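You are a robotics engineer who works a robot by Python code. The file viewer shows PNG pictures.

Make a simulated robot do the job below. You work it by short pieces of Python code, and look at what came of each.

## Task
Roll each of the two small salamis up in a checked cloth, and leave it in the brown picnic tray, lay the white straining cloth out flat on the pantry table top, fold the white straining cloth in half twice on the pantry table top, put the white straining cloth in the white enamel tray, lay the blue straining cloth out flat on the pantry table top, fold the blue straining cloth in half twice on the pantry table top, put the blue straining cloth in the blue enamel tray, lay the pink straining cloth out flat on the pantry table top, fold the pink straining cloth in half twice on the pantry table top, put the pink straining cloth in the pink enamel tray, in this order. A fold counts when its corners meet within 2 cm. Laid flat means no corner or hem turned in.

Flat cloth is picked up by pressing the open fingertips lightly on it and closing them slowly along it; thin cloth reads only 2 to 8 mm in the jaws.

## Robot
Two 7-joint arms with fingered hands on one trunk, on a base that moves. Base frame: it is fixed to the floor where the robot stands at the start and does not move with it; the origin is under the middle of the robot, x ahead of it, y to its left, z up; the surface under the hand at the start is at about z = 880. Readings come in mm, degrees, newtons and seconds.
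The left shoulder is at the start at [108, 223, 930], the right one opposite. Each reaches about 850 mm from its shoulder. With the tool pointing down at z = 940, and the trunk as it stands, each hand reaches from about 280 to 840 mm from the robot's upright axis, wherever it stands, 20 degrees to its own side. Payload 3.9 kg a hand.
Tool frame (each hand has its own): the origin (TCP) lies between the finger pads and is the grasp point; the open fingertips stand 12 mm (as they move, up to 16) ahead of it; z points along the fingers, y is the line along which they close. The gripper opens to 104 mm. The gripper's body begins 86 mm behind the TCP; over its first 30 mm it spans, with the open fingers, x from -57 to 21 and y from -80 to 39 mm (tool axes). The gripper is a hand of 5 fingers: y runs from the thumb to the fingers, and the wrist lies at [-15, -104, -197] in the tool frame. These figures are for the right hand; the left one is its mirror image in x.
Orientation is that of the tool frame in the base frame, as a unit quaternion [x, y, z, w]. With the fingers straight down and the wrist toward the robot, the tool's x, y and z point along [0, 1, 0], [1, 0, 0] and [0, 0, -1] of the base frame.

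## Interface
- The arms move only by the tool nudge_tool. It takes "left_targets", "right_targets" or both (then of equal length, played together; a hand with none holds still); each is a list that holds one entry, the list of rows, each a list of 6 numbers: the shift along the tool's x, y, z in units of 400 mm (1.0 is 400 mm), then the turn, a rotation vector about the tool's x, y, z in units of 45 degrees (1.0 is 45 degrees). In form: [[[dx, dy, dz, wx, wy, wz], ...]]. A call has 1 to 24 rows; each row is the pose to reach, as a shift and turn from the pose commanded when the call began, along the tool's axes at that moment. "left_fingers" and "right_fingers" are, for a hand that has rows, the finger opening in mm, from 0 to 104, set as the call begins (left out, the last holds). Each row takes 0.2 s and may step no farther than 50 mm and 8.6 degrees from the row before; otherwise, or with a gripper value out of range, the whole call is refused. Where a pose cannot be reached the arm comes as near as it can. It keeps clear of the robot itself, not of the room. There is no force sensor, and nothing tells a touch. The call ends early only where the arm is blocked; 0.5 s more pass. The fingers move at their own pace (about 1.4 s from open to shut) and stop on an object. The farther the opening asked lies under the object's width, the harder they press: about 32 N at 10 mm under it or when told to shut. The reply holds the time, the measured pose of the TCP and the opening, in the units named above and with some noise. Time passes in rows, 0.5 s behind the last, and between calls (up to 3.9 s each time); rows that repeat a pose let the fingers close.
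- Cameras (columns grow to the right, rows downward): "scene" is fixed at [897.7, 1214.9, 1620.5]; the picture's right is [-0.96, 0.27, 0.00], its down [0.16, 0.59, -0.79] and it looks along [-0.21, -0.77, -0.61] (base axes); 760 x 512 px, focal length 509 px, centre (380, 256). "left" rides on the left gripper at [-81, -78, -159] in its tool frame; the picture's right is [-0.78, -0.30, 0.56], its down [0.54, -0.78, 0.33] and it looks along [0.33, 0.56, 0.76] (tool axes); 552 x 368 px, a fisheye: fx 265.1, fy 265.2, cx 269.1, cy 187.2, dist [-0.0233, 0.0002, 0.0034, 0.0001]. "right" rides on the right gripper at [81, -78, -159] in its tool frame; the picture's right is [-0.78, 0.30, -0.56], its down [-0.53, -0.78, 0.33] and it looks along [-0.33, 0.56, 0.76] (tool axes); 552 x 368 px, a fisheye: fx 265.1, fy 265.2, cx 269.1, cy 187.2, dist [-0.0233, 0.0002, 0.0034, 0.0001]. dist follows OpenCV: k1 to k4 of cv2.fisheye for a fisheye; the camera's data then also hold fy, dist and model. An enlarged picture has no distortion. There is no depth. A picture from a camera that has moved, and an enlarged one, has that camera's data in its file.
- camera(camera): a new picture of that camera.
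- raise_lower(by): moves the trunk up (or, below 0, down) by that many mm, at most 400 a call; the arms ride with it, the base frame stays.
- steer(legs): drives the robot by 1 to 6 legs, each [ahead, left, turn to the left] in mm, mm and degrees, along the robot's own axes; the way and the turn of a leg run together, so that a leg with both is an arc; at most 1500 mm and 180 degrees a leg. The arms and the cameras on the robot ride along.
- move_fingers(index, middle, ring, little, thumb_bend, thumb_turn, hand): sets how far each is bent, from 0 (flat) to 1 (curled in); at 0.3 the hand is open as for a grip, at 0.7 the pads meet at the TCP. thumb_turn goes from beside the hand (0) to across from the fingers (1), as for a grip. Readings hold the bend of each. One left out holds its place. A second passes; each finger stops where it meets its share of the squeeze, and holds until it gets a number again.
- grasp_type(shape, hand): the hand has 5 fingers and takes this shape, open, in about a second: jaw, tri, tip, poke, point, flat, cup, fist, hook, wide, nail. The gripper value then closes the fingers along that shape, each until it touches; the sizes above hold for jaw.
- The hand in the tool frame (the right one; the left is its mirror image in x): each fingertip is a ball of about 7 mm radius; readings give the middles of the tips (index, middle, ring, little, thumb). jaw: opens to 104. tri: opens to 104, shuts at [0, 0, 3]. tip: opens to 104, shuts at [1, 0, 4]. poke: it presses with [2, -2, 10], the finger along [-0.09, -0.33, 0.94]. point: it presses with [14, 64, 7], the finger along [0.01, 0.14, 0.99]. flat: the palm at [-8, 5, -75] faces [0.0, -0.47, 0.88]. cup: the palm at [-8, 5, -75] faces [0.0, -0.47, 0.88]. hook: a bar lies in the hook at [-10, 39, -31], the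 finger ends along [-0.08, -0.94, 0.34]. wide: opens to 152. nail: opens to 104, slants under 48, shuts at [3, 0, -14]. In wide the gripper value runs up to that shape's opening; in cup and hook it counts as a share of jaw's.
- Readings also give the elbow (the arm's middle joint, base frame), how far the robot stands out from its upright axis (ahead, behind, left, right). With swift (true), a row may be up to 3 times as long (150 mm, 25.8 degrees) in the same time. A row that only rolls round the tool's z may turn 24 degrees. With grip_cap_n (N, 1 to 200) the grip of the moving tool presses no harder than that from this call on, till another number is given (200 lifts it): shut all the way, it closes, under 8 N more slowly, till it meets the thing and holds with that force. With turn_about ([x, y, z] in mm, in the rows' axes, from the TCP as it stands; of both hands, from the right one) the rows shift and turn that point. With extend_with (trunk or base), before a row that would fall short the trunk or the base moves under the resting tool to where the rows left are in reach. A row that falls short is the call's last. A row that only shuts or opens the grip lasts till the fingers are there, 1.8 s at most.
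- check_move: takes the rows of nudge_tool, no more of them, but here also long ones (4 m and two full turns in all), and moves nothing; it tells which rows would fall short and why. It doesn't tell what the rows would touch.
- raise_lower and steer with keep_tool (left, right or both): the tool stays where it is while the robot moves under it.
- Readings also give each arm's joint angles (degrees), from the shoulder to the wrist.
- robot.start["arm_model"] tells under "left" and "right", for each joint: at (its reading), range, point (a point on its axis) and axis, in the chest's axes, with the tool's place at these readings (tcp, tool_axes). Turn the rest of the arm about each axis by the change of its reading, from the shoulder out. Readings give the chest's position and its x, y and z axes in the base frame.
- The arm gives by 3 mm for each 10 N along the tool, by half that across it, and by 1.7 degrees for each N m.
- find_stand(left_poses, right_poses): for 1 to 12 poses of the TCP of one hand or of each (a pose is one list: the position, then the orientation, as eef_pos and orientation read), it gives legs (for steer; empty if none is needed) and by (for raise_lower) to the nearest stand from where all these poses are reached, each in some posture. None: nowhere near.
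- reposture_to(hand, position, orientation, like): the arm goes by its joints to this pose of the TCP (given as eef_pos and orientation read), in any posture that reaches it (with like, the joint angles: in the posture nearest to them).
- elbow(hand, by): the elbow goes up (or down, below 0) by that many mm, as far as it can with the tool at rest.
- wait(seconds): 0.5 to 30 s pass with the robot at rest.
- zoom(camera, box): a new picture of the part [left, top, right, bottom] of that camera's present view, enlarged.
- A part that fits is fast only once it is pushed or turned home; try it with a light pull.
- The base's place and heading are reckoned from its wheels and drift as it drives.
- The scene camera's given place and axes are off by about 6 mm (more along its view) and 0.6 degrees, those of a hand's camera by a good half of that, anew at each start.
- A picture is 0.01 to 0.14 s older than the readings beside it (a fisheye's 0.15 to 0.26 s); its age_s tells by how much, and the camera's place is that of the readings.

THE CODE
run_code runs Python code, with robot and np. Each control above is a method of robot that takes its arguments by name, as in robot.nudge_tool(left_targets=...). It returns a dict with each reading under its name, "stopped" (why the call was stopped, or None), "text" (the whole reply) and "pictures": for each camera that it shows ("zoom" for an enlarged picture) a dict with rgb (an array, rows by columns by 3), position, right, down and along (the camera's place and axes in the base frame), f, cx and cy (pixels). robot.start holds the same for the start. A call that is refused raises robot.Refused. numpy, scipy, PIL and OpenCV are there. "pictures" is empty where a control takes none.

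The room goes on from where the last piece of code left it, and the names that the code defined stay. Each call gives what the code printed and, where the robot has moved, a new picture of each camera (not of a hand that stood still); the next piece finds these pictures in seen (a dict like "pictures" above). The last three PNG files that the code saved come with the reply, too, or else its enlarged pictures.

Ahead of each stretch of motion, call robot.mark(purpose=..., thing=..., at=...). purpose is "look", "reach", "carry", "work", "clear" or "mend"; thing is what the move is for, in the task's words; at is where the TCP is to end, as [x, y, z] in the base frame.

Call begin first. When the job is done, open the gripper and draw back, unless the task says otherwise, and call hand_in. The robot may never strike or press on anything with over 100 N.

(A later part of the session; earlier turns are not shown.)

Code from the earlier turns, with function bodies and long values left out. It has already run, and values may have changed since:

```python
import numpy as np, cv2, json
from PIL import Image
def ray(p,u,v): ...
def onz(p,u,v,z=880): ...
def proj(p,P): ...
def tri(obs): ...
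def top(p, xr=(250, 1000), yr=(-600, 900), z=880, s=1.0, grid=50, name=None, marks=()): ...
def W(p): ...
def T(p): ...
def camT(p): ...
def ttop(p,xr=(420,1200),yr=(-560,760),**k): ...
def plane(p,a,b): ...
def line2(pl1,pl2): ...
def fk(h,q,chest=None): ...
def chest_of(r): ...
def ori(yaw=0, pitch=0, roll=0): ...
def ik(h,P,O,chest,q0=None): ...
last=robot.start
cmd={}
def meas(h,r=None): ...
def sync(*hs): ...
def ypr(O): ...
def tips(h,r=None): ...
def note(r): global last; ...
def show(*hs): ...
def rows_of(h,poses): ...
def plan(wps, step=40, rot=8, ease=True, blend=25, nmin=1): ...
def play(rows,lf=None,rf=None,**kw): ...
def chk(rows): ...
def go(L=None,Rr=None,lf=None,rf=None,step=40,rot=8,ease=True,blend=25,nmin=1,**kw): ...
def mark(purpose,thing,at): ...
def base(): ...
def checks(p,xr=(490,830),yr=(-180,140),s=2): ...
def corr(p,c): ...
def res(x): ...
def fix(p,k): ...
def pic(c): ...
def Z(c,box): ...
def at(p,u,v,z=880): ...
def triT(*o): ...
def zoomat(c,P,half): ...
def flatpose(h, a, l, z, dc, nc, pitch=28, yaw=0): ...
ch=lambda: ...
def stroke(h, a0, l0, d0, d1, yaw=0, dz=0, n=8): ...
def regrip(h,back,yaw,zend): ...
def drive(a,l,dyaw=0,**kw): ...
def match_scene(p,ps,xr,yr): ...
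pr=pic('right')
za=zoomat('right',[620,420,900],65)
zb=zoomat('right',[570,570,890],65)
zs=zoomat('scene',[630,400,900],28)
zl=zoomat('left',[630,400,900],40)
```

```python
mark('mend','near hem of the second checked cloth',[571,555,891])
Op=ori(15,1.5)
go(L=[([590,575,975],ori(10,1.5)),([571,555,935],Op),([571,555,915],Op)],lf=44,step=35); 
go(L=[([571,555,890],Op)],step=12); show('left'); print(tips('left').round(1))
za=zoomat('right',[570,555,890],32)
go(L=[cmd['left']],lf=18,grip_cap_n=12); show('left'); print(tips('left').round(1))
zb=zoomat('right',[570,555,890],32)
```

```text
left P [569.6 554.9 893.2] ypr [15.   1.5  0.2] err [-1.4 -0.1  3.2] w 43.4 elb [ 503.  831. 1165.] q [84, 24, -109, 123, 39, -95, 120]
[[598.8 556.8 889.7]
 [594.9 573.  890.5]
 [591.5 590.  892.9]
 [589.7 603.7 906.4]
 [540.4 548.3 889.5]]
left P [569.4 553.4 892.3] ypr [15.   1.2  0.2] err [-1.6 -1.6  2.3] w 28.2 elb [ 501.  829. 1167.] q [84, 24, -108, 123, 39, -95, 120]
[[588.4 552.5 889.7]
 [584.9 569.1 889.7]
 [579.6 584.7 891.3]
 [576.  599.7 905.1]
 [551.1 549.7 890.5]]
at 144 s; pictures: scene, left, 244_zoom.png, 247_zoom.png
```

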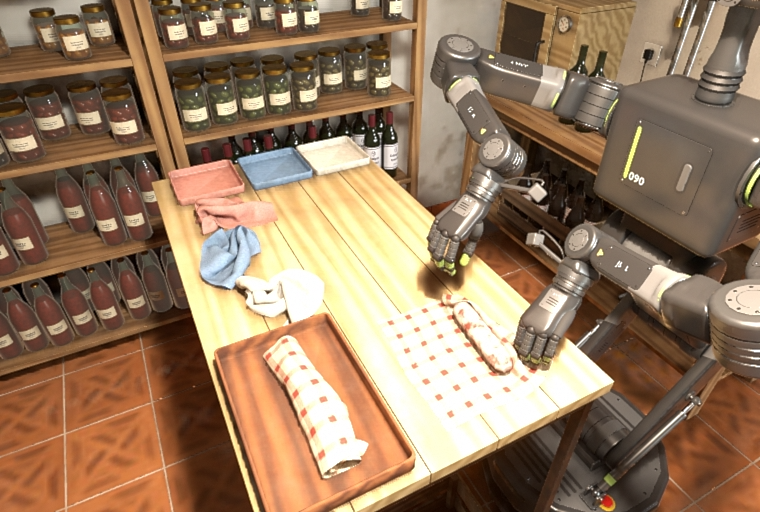

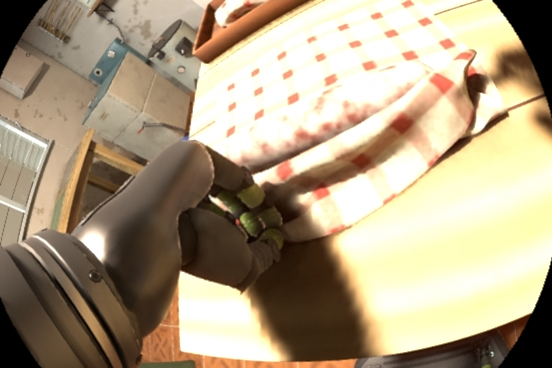

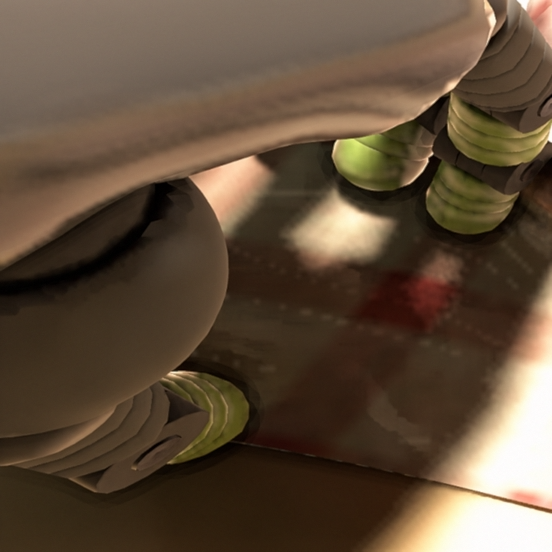

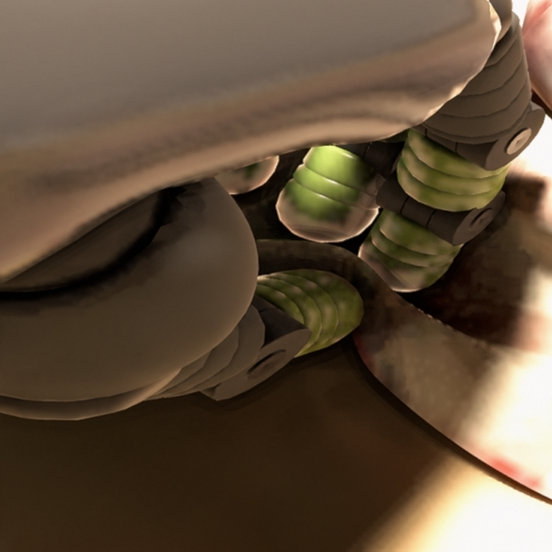

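```python
go(L=[cmd['left']],lf=0,nmin=2,grip_cap_n=15); print(last['left_fingertips'],last['left_gripper_width'])
mark('work','checked cloth over the second salami',[675,570,928])
go(L=[([578,558,925],ori(12,1)),([605,565,962],ori(0,-4))],step=16,blend=8); show('left'); print(last['left_fingertips'])
z2=zoomat('left',meas('left')[0],70); z3=zoomat('scene',[620,500,910],70); z1=zoomat('right',[620,500,910],110)
```

```text
[[-6.0, 9.1, 3.0], [11.2, 7.8, 2.1], [28.1, 6.7, 1.3], [41.6, 7.0, -11.8], [-1.7, -4.1, -0.8]] 8.7
left P [604.7 564.  960.9] ypr [ 0.  -3.9  0.2] err [-0.3 -1.  -1.1] w 4.7 elb [ 484.  876. 1220.] q [94, 33, -102, 122, 53, -81, 94]
[[-5.8, 8.7, 4.1], [10.4, 5.0, 0.7], [28.8, 3.1, 0.0], [42.4, 5.5, -11.3], [-0.7, -3.9, 0.8]]
at 148 s; pictures: scene, left, 252_zoom.png, 254_zoom.png, 256_zoom.png
```

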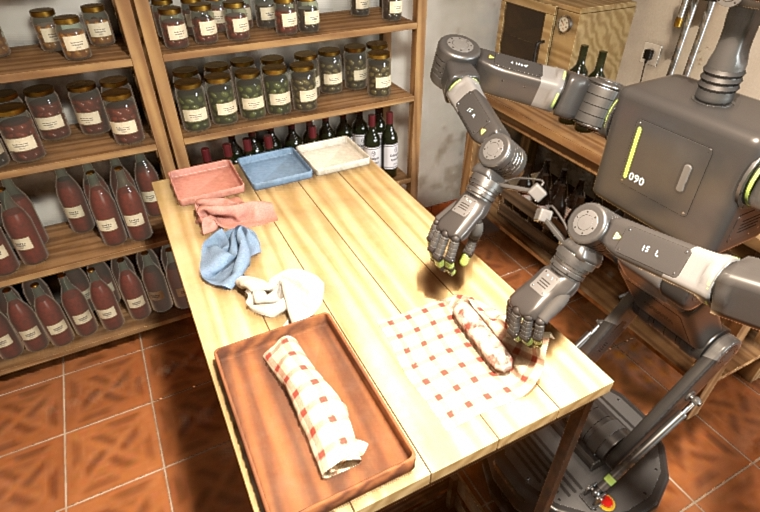

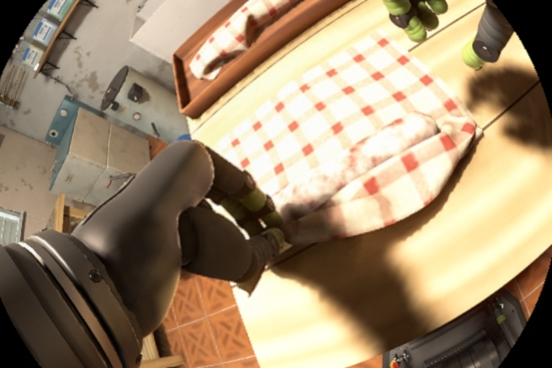

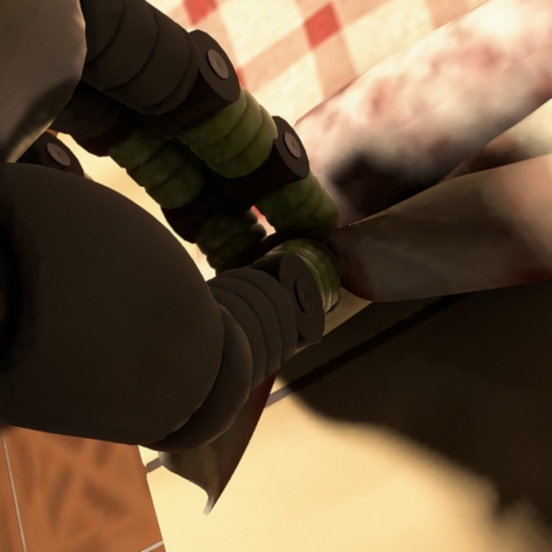

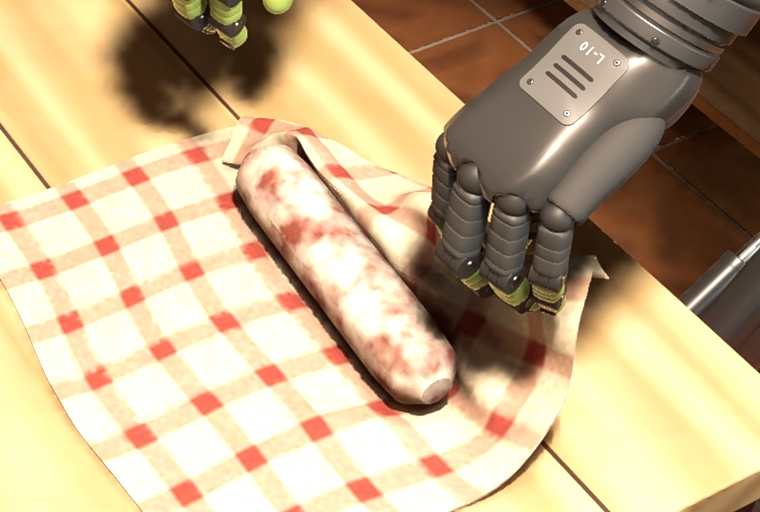

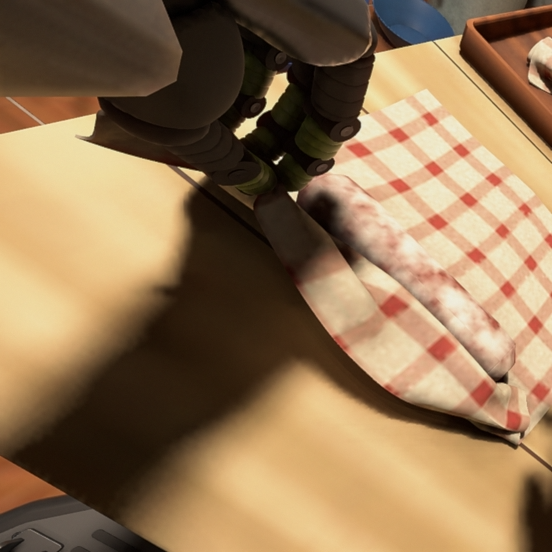

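```python
za=zoomat('right',[610,400,895],50); zs=zoomat('scene',[615,400,900],28); zl=zoomat('left',[610,400,895],45)
```

```text
at 148 s; pictures: 259_zoom.png, 261_zoom.png, 263_zoom.png
```

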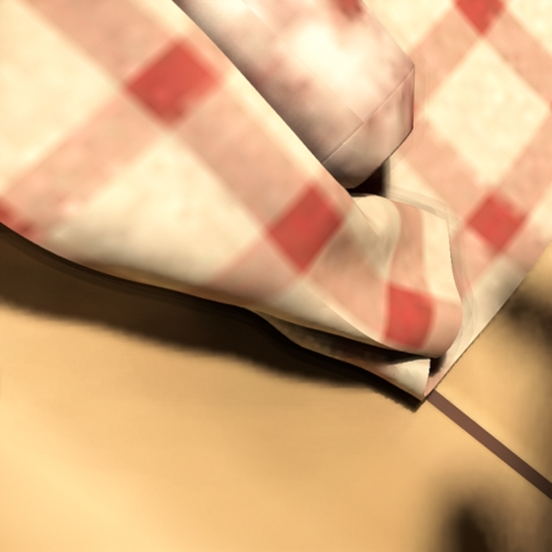

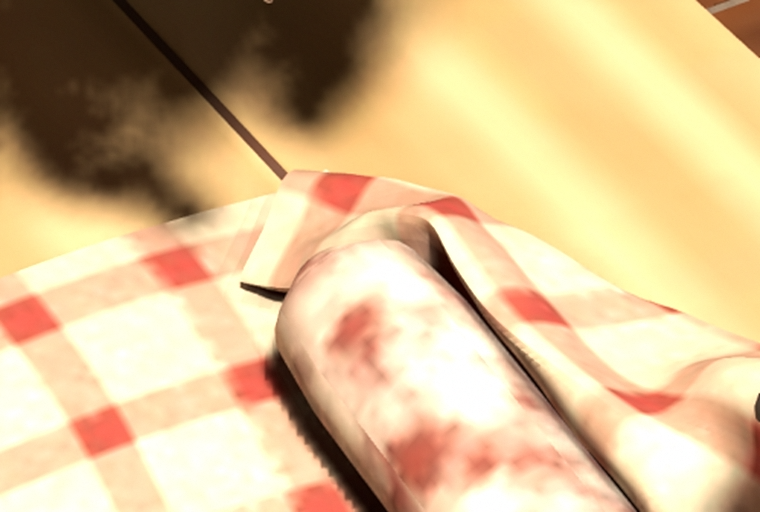

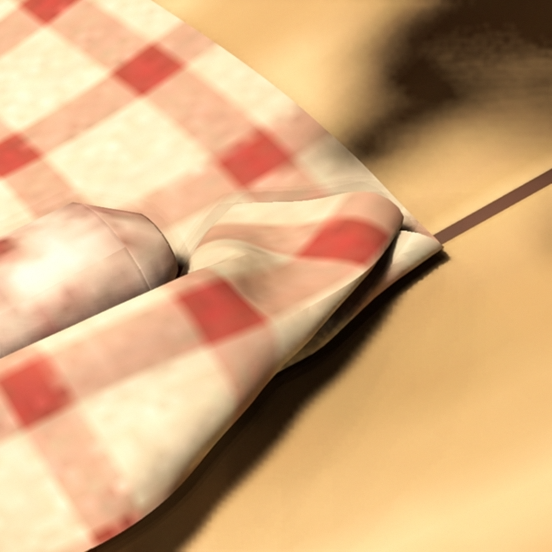

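```python
print('A',triT((za,408,317),(zs,343,190),(zl,342,243)))
print('B',triT((za,305,228),(zs,450,207),(zl,220,310)))
print('C',triT((za,172,82),(zs,535,305),(zl,32,392)))
print('fold tip',triT((za,450,220),(zs,241,284),(zl,232,204)),triT((za,440,357),(zl,400,212)),triT((za,424,400),(zl,442,247)))
print('salami end',triT((za,414,67),(zl,76,203)),at(za,345,110,901).round(),at(zl,110,255,901).round())
```

```text
A (array([608.5, 374.5, 897.5]), [1.4, 0.8, 0.6])
B (array([603.4, 406.8, 916. ]), [1.1, 0.6, 0.6])
C (array([607.7, 445. , 919.5]), [0.9, 0.1, 0.9])
fold tip (array([636.7, 375.9, 881.9]), [2.3, 1.7, 0.6]) (array([610.4, 359.1, 887.9]), [0.3, 0.3]) (array([603.8, 352.3, 873.8]), [0.8, 0.8])
salami end (array([649.6, 408. , 905.8]), [1.0, 1.0]) [634. 413. 901.] [634. 409. 901.]
at 148 s; pictures: none, as the robot has not moved
```

```python
mark('mend','right corner of the second checked cloth',[608,390,902])
rw=plan({'right':[([610,389,940],ori(-22,2))],'left':[([603,570,962],ori(-20,-4))]},step=25); print(chk(rw)); play(rw,rf=36); show()
za=zoomat('right',[610,400,900],60); zs=zoomat('scene',[615,400,900],28); zl=zoomat('left',[610,400,895],45)
print('A',[proj(camT(z),[608.5,374.5,897.5]).round() for z in (za,zs,zl)],'B',[proj(camT(z),[603.4,406.8,916]).round() for z in (za,zs,zl)])
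```

```text
every row is in reach
left fingertips at the last pose, as now bent (base frame): [[483.0, 670.0, 956.0], [482.0, 686.0, 958.0], [483.0, 705.0, 961.0], [488.0, 718.0, 972.0], [472.0, 677.0, 960.0]]
right fingertips at the last pose, as now bent (base frame): [[538.0, 504.0, 934.0], [535.0, 487.0, 934.0], [533.0, 471.0, 938.0], [532.0, 455.0, 951.0], [497.0, 505.0, 934.0]]
left P [602.4 569.  960.4] ypr [-20.2  -4.2   0.3] err [-0.6 -1.  -1.6] w 4.6 elb [ 466.  905. 1225.] q [95, 39, -104, 122, 55, -66, 72]
right P [607.8 388.4 937.7] ypr [-21.5   1.8   0.2] err [-2.2 -0.6 -2.3] w 35.3 elb [ 501.  131. 1239.] q [98, 28, -114, 122, 50, -89, 123]
A [array([401., 273.]), array([340., 188.]), array([309., 219.])] B [array([301., 264.]), array([448., 206.]), array([224., 300.])]
at 150 s; pictures: scene, right, left, 267_zoom.png, 269_zoom.png, 271_zoom.png
```

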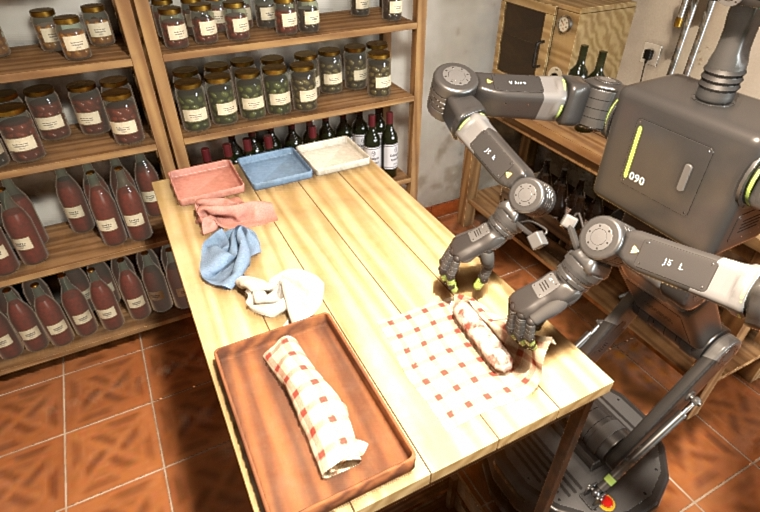

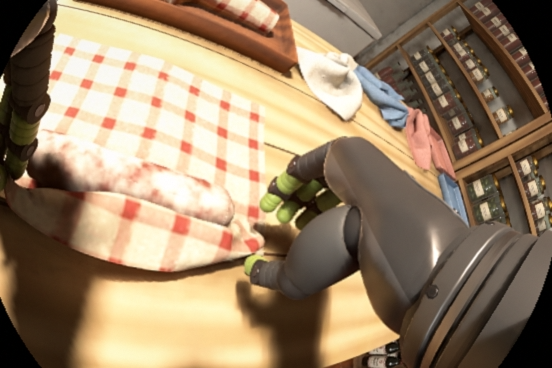

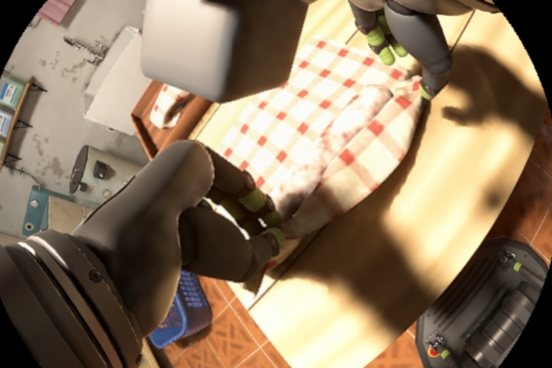

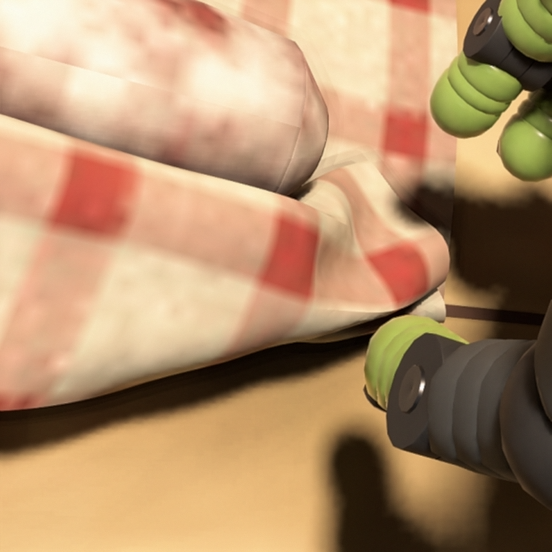

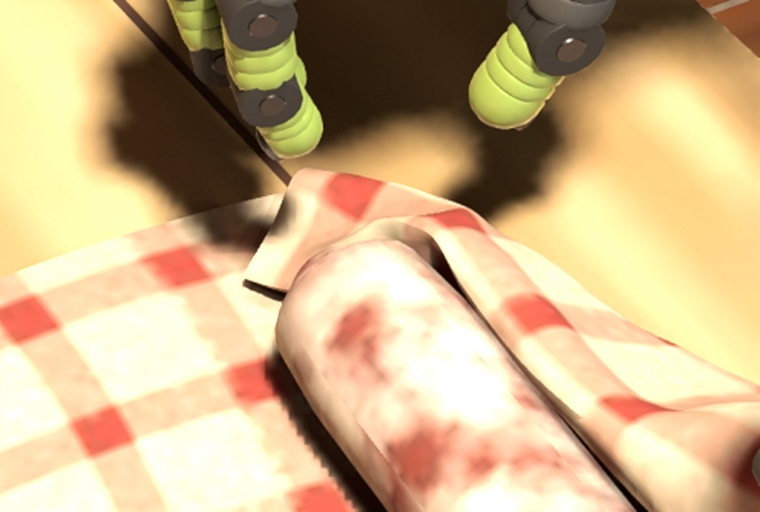

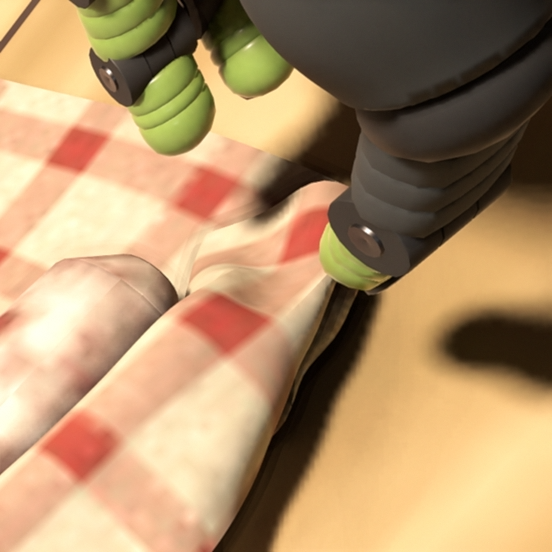

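```python
go(Rr=[([609,388,902],ori(-22,2))],step=15)
go(Rr=[cmd['right']],rf=0,nmin=3,grip_cap_n=15); print(last['right_fingertips'],last['right_gripper_width'])
go(Rr=[([600,388,955],ori(0,0))],step=15); show()
za=zoomat('right',[610,420,920],110); zs=zoomat('scene',[615,450,915],55); zl=zoomat('left',[610,400,915],70)
```

```text
[[6.0, 5.2, 5.6], [-11.3, 4.1, 4.4], [-27.5, 7.4, -0.6], [-43.1, 9.2, -12.8], [0.1, -9.3, 3.6]] 0.0
left P [602.2 568.7 960.4] ypr [-20.2  -4.2   0.4] err [-0.8 -1.3 -1.6] w 4.6 elb [ 466.  905. 1225.] q [95, 39, -104, 122, 55, -66, 72]
right P [596.8 386.8 952.8] ypr [ 0.3 -0.1  0.1] err [-3.2 -1.2 -2.2] w 0.0 elb [ 474.   90. 1256.] q [103, 37, -116, 128, 47, -74, 103]
at 155 s; pictures: scene, right, 277_zoom.png, 279_zoom.png, 281_zoom.png
```

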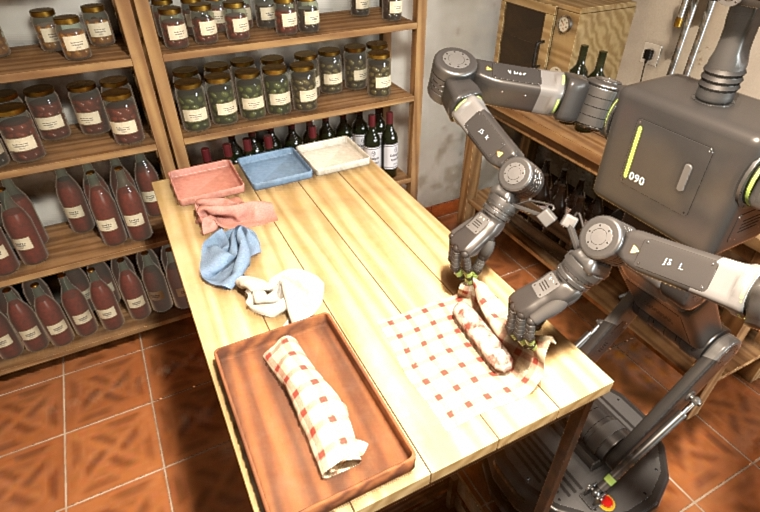

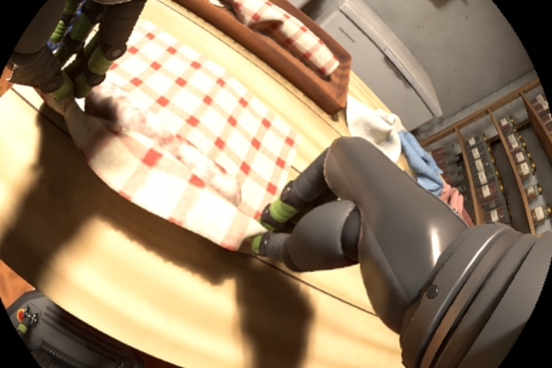

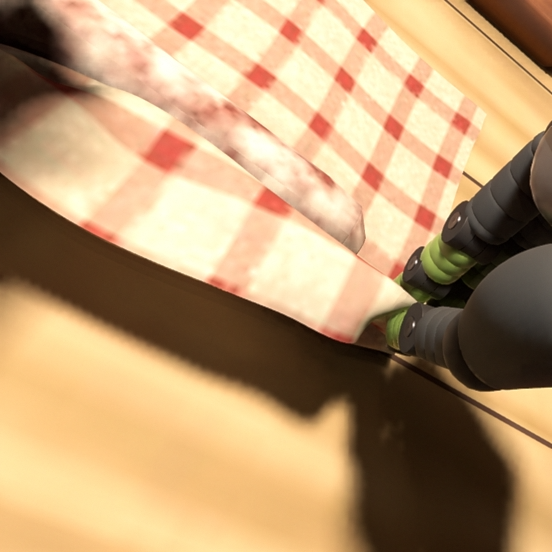

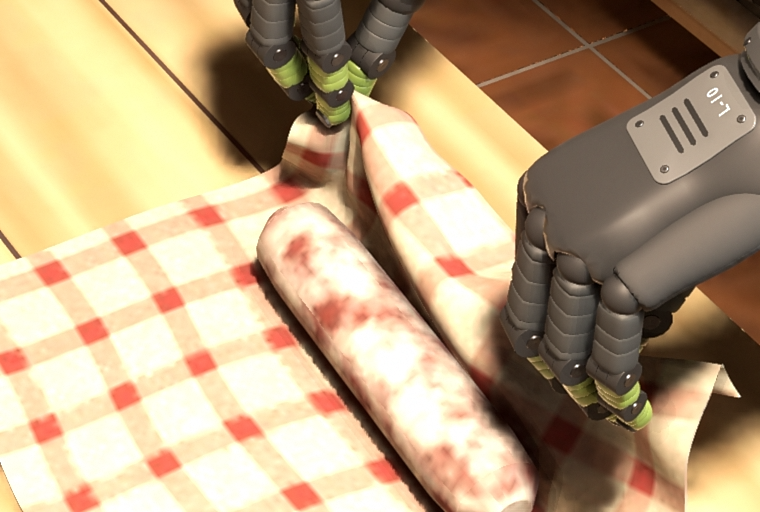

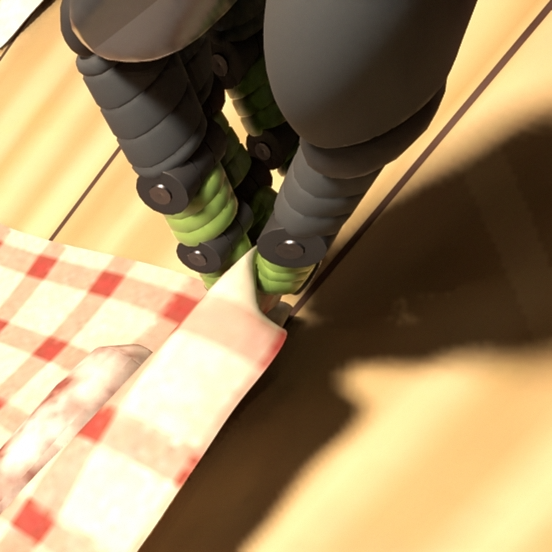

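```python
mark('work','checked cloth over the second salami',[686,388,922])
arc=[(-25,972,-5),(5,972,-10),(28,955,-16),(40,933,-20),(46,923,-22)]
go(L=[([648+a,582,z+2],ori(-18,p_)) for a,z,p_ in arc],Rr=[([641+a,386,z+1],ori(12,p_)) for a,z,p_ in arc],step=18,blend=8); show()
za=zoomat('right',[660,460,910],120); zs=zoomat('scene',[660,490,905],65); zl=zoomat('left',[660,500,910],120)
```

```text
left P [692.7 580.3 924.2] ypr [-18.1 -21.8   0.5] err [-1.3 -1.7 -0.8] w 4.6 elb [ 501.  843. 1212.] q [92, 26, -103, 86, 81, -66, 44]
right P [683.6 386.1 921.6] ypr [ 12.6 -22.    0. ] err [-3.4  0.1 -2.4] w 0.0 elb [ 500.  129. 1247.] q [100, 28, -114, 90, 86, -60, 52]
at 158 s; pictures: scene, right, left, 285_zoom.png, 287_zoom.png, 289_zoom.png
```

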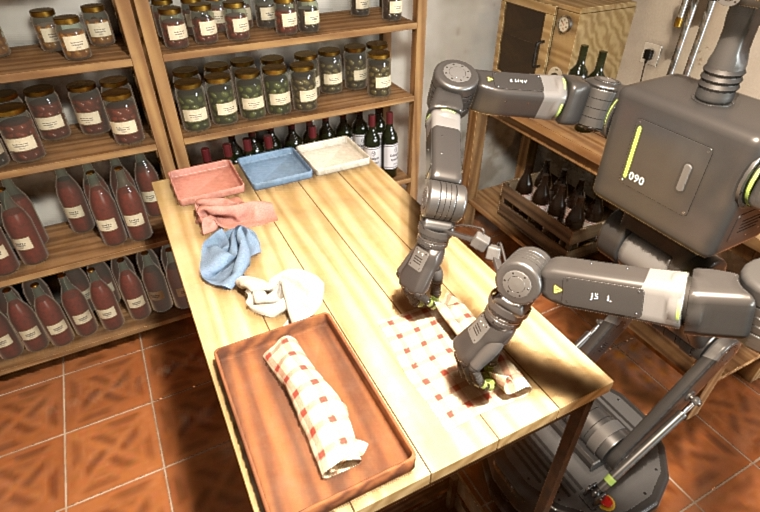

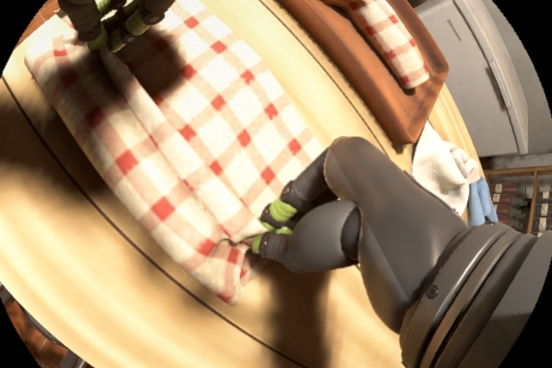

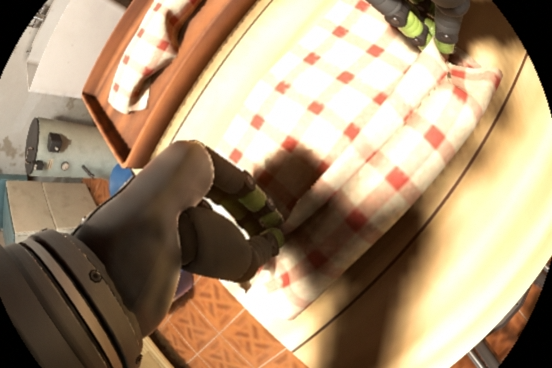

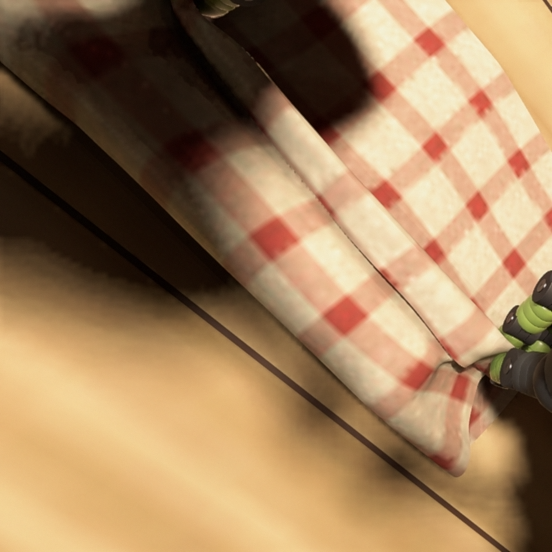

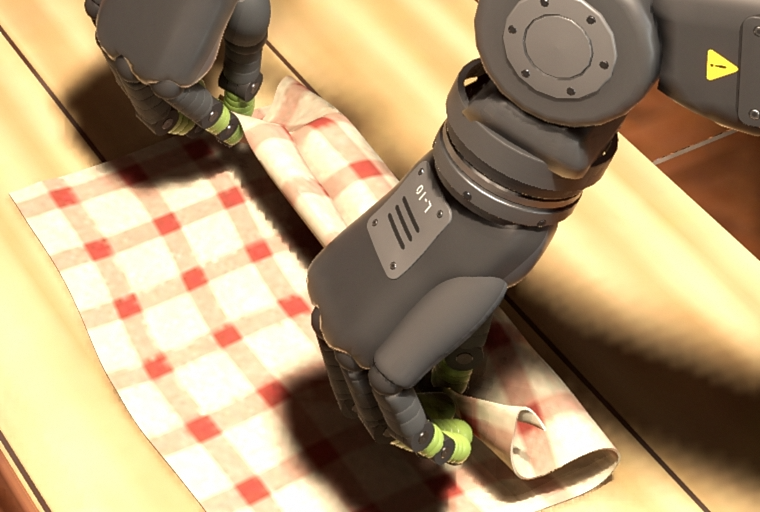

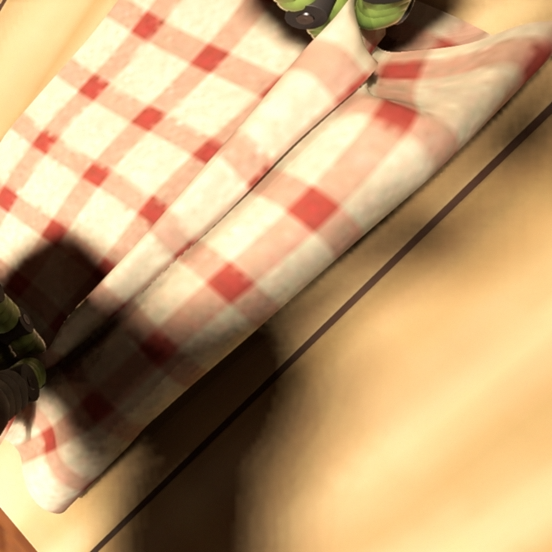

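```python
go(L=[([698,582,917],ori(-18,-22))],Rr=[([691,386,917],ori(12,-22))],step=8)
mark('clear','checked cloth over the second salami',[635,385,1000])
go(L=[([702,586,924],ori(-18,-22)),([716,612,975],ori(-15,-15)),([700,700,1010],ori(-15,0))],Rr=[([695,383,924],ori(12,-22)),([708,372,975],ori(12,-15)),([640,385,1000],ori(10,3))],lf=26,rf=26,step=22,blend=8); show()
pr=pic('right');pl=pic('left');z3=zoomat('scene',[660,500,900],70)
ttop(pr,xr=(560,860),yr=(300,700),z=902,s=2,name='t1.png');ttop(pl,xr=(560,860),yr=(300,700),z=902,s=2,name='t2.png');Image.fromarray(z3['rgb']).save('t3.png')
```

```text
left P [ 699.9  699.4 1008.4] ypr [-15.   -0.1   0.2] err [-0.1 -0.6 -1.6] w 27.7 elb [ 402.  966. 1235.] q [98, 54, -100, 108, 66, -57, 47]
right P [637.  385.6 996.8] ypr [10.5  3.   0.3] err [-3.   0.6 -3.2] w 26.3 elb [ 457.   65. 1285.] q [110, 41, -115, 124, 52, -62, 87]
at 162 s; pictures: scene, right, left, t1.png, t2.png, t3.png
```

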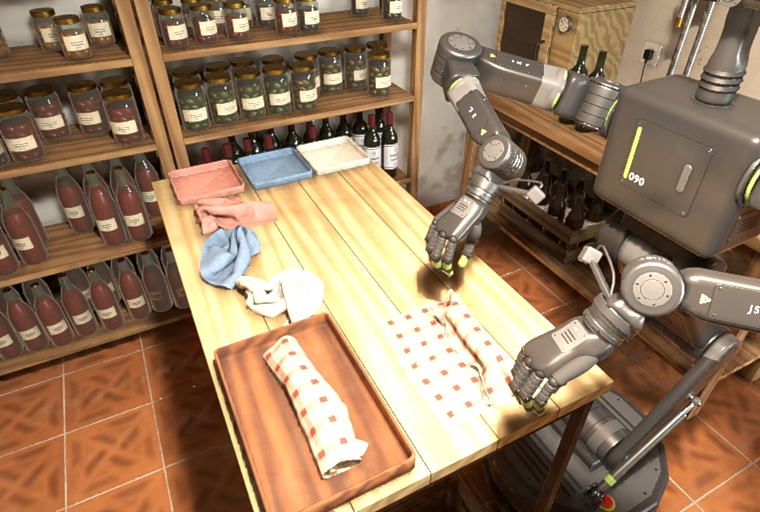

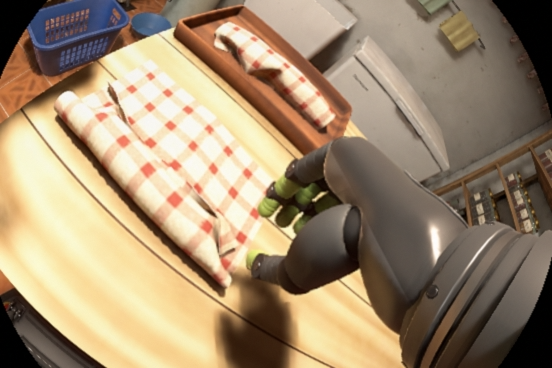

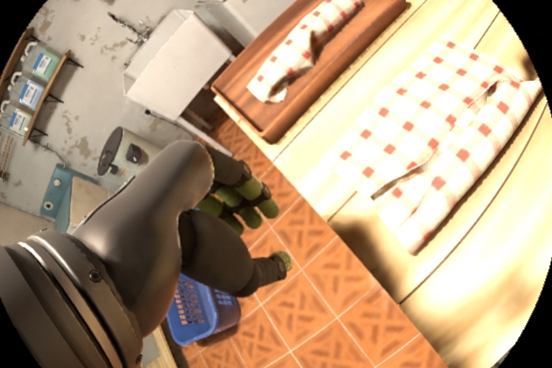

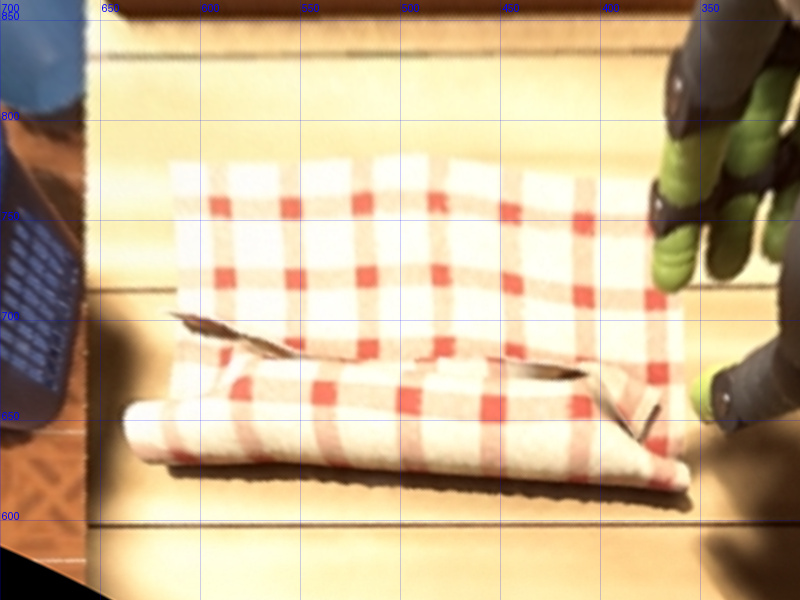

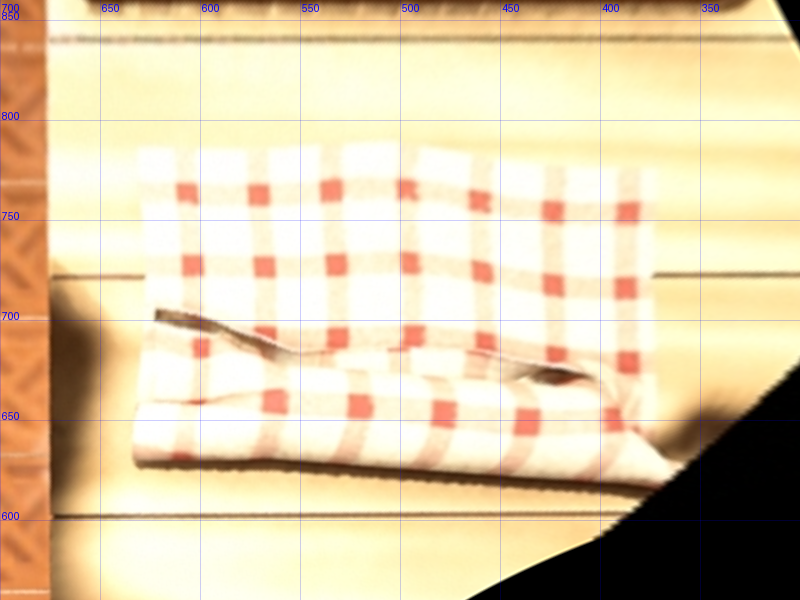

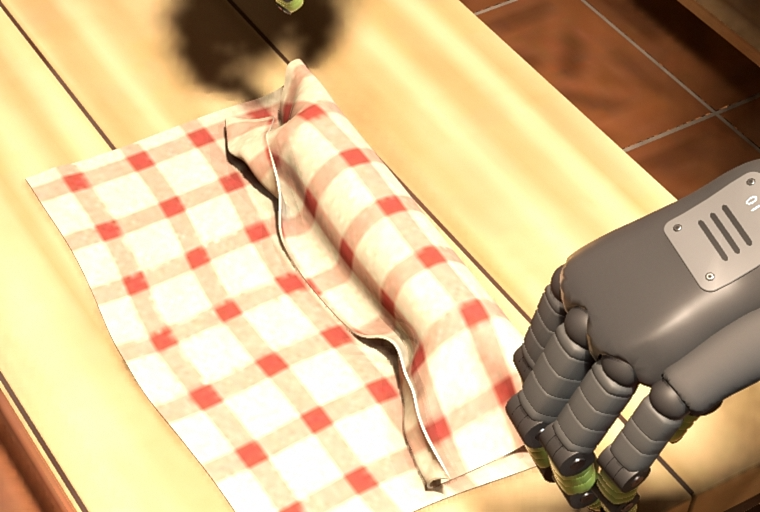

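```python
print('rim',triT((pl,272,133),(pr,184,22)),triT((pic('scene'),413,452),(pl,272,133)),triT((pic('scene'),326,314),(pr,353,113)))
cmd['right']=(cmd['right'][0]+[-2.8,0,-2.3],cmd['right'][1]); cmd['left']=(cmd['left'][0]+[-1,-1.1,-0.8],cmd['left'][1])
def stroke(h,a0,l0,d0,d1,yaw=0,ztop=921,pitch=28,n=8):
    u=np.array([np.cos(np.radians(yaw)),np.sin(np.radians(yaw))]); out=[]
    for dd in np.linspace(d0,d1,n):
        c=np.array([a0,l0])+u*(d0-dd); D=[-10,26,50,80,96,110]
        out.append(flatpose(h,c[0],c[1],ztop-np.interp(dd,D,[4,5.2,6.5,8.5,9.5,9.5]),dd,np.interp(dd,D,[1.5,.5,1.5,4.5,8.5,8.5]),pitch,yaw))
    return out
st=stroke('right',648,490,99,-6,yaw=-4)
mark('reach','second salami in its cloth',st[0][0])
note(robot.move_fingers(index=0,middle=0,ring=0,little=0,thumb_bend=0.1,thumb_turn=0,hand='right'))
rw=plan({'right':[(st[0][0]+[0,0,55],st[0][1]),(st[0][0]+[0,0,30],st[0][1])]},step=30); print(chk(rw)); play(rw); show('right'); print(tips('right').round())
```

```text
rim (array([868.6, 645.9, 917.6]), [5.2, 5.2]) (array([876.9, 647.4, 903.3]), [0.8, 0.8]) (array([905.7, 359.2, 979.4]), [14.1, 14.1])
every row is in reach
right fingertips at the last pose, as now bent (base frame): [[527.0, 633.0, 920.0], [536.0, 614.0, 917.0], [533.0, 592.0, 922.0], [519.0, 572.0, 933.0], [391.0, 640.0, 855.0]]
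right P [580.3 507.8 881.4] ypr [-3.6 27.8  0.1] err [-1.  -1.9 -0.2] w 164.3 elb [ 527.  266. 1149.] q [82, 3, -124, 117, 14, -107, 131]
[[655. 515. 947.]
 [665. 492. 952.]
 [653. 470. 948.]
 [626. 452. 949.]
 [508. 607. 898.]]
at 167 s; pictures: scene, right
```

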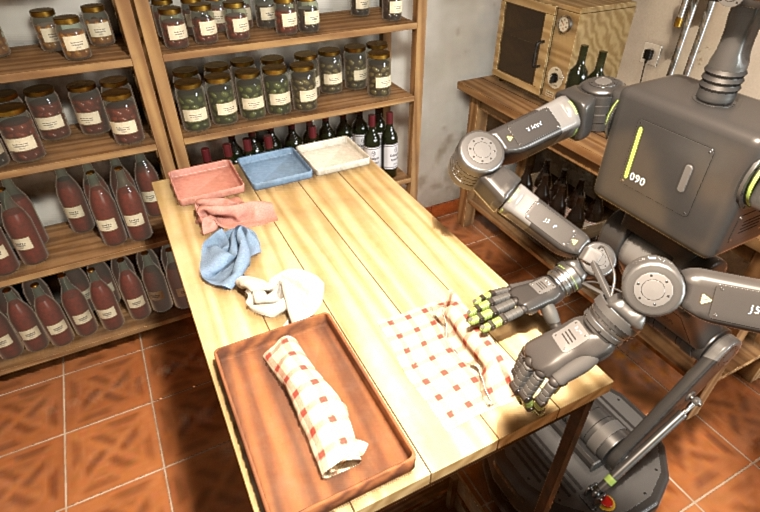

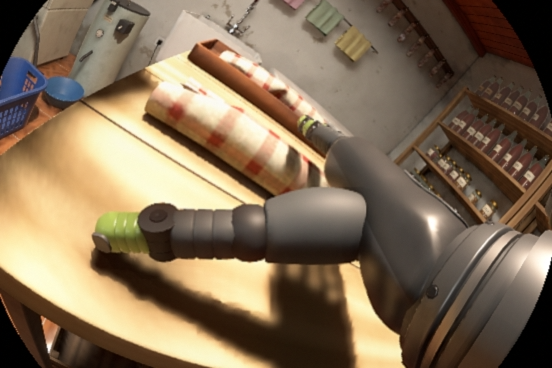

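```python
print(last['right_bend'],last['right_fingertips'][4]); r=robot.camera(camera='right'); print({k:v for k,v in r.items() if k not in('pictures',)})
```

```text
[0.0, 0.0, 0.0, 0.0, 0.12, 0.3] [94.1, -61.1, -51.3]
{'stopped': None, 'text': 'taken', 'taken': ''}
at 167 s; pictures: none, as the robot has not moved
```

```python
r=note(robot.move_fingers(thumb_bend=0.1,thumb_turn=0,hand='right')); print(r['right_bend'],r['right_fingertips'][4],tips('right')[4].round())
```

```text
[0.01, 0.0, 0.0, 0.0, 0.1, 0.01] [107.7, -42.9, -87.2] [508. 621. 939.]
at 169 s; pictures: scene
```

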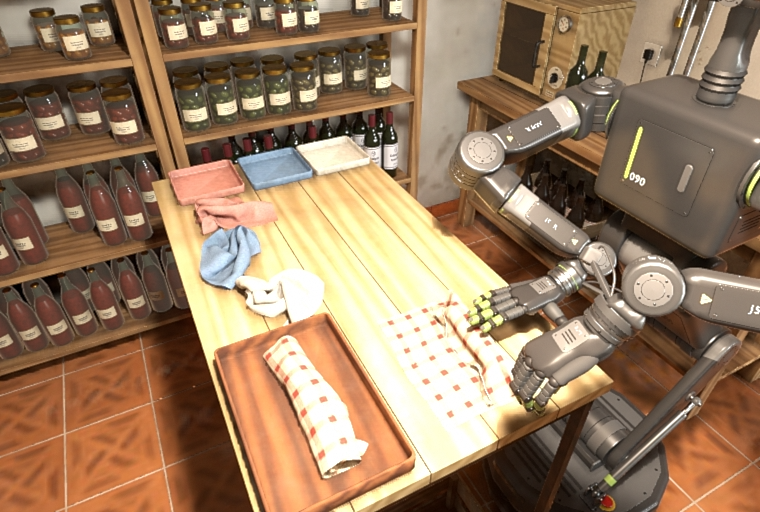

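```python
mark('work','roll the second salami up in the checked cloth',st[-1][0])
go(Rr=[st[0]],step=20); show('right')
go(Rr=st[1:],step=18,blend=0); show('right'); print(tips('right').round())
z3=zoomat('scene',[750,490,910],70); pl=pic('left'); ttop(pl,xr=(640,920),yr=(300,700),z=903,s=2,name='t2.png'); Image.fromarray(z3['rgb']).save('t3.png')
```

```text
right P [580.8 509.3 856.4] ypr [-3.6 29.2 -0. ] err [-0.5 -0.4  4.8] w 166.2 elb [ 512.  259. 1104.] q [74, 5, -123, 113, 6, -108, 126]
right P [790.3 495.  853.4] ypr [-3.7 27.6 -0. ] err [-0.1 -0.1  3.7] w 165.1 elb [ 515.  235. 1116.] q [75, 9, -111, 78, 8, -70, 110]
[[864. 502. 920.]
 [876. 479. 924.]
 [863. 458. 920.]
 [838. 439. 921.]
 [718. 608. 911.]]
at 173 s; pictures: scene, right, t2.png, t3.png
```

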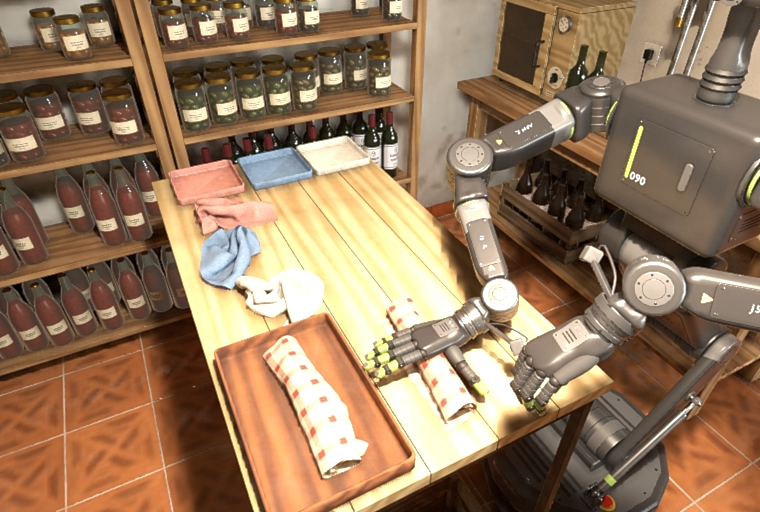

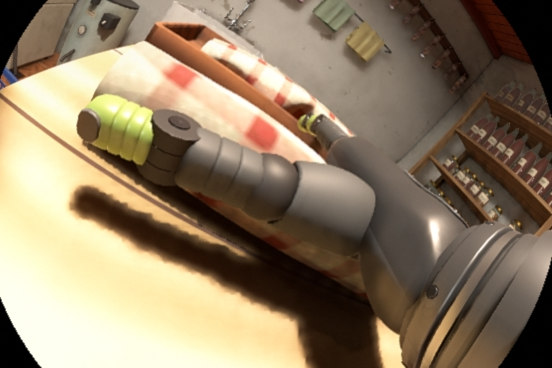

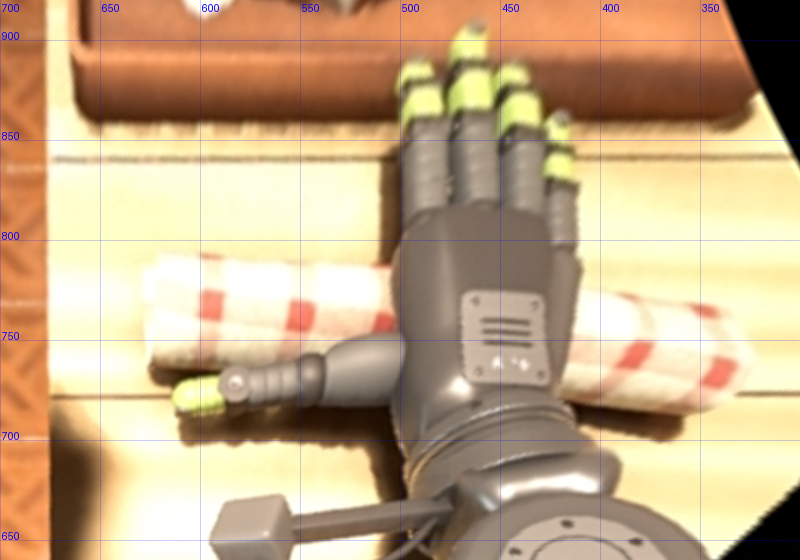

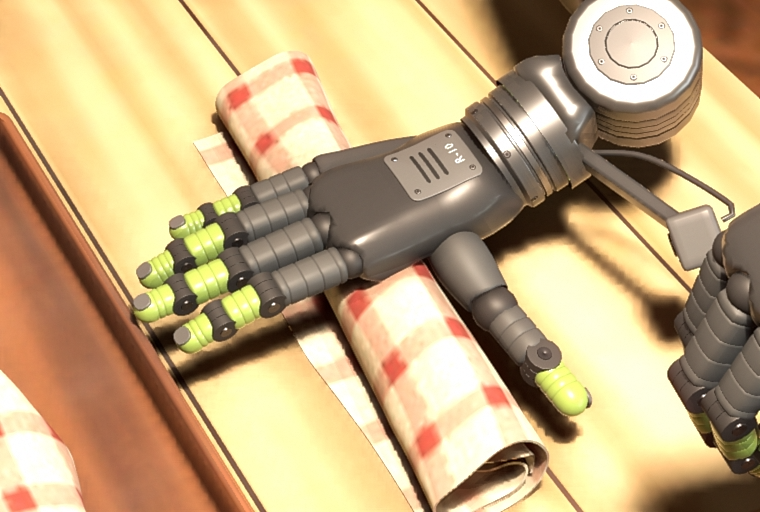

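```python
regrip('right',114,-4,853); show('right')
pl=pic('left'); I=ttop(pl,xr=(640,920),yr=(300,700),z=903,s=2,name='t1.png')
st=[stroke('right',749,480,101,dd,yaw=-4,ztop=923,pitch=p_,n=2)[-1] for dd,p_ in zip(np.linspace(101,35,7)[1:],np.linspace(28,32,7)[1:])]
print(cmd['right'][0].round(),[s_[0].round() for s_ in st])
```

```text
right P [677.8 503.  857.8] ypr [-3.5 28.8  0.2] err [ 1.  -0.1  4.8] w 166.4 elb [ 509.  225. 1108.] q [74, 11, -116, 101, 4, -91, 117]
[677. 503. 853.] [array([703., 498., 852.]), array([726., 497., 849.]), array([748., 495., 849.]), array([771., 493., 849.]), array([794., 492., 849.]), array([816., 490., 850.])]
at 174 s; pictures: scene, right, t1.png
```

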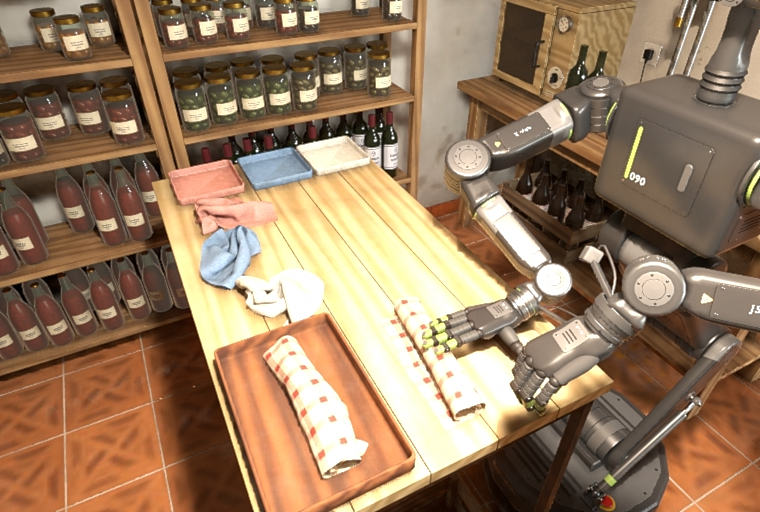

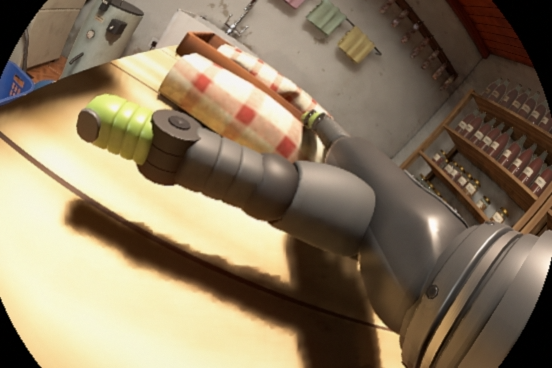

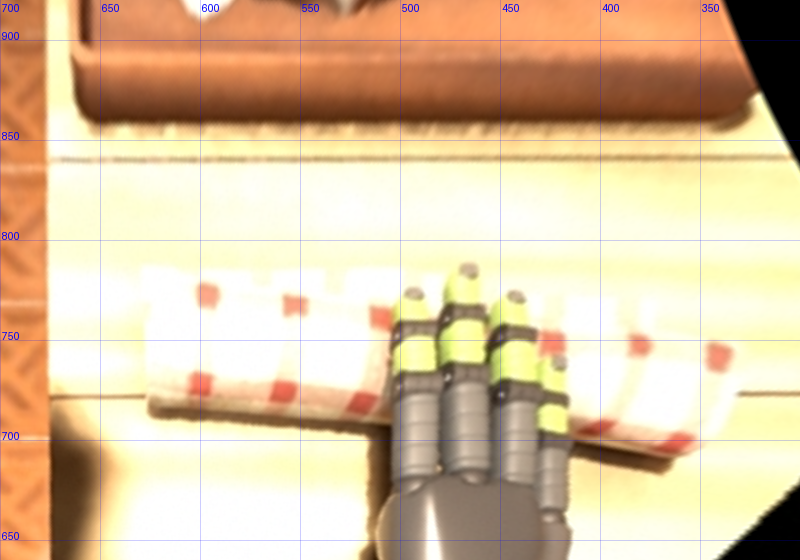

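```python
st=[stroke('right',738,482,90,dd,yaw=-4,ztop=923,pitch=p_,n=2)[-1] for dd,p_ in zip(np.linspace(90,13,8)[1:],np.linspace(28,32,8)[1:])]
mark('work','roll the second salami up in the checked cloth',st[-1][0])
Pl,Ol=cmd['left']; Lw=[(Pl+(np.array([805,660,1000])-Pl)*f,ori(-15+10*f,5*f)) for f in np.linspace(0,1,8)[1:]]
rw=plan({'right':st,'left':Lw},step=18,blend=0); print(chk(rw))
play(rw,lf=80); show()
z3=zoomat('scene',[820,490,910],70); pl=pic('left'); ttop(pl,xr=(740,1100),yr=(280,700),z=905,s=2,name='t2.png'); Image.fromarray(z3['rgb']).save('t3.png')
ttop(pic('scene'),xr=(740,1100),yr=(280,700),z=905,s=2,name='t1.png')
```

```text
every row is in reach
left fingertips at the last pose, as now bent (base frame): [[677.0, 803.0, 998.0], [675.0, 820.0, 998.0], [674.0, 837.0, 1002.0], [672.0, 852.0, 1014.0], [636.0, 804.0, 995.0]]
right fingertips at the last pose, as now bent (base frame): [[789.0, 670.0, 928.0], [804.0, 650.0, 930.0], [796.0, 626.0, 929.0], [776.0, 601.0, 925.0], [625.0, 744.0, 904.0]]
left P [803.8 659.7 999.8] ypr [-5.   5.   0.1] err [-1.2 -0.3 -0.2] w 78.7 elb [ 472.  897. 1228.] q [95, 37, -100, 87, 59, -55, 57]
right P [836.5 490.9 853.1] ypr [-3.8 31.8 -0.1] err [-1.8  0.9  1.1] w 165.1 elb [ 518.  251. 1114.] q [75, 6, -113, 67, 5, -63, 112]
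at 177 s; pictures: scene, right, left, t2.png, t3.png, t1.png
```

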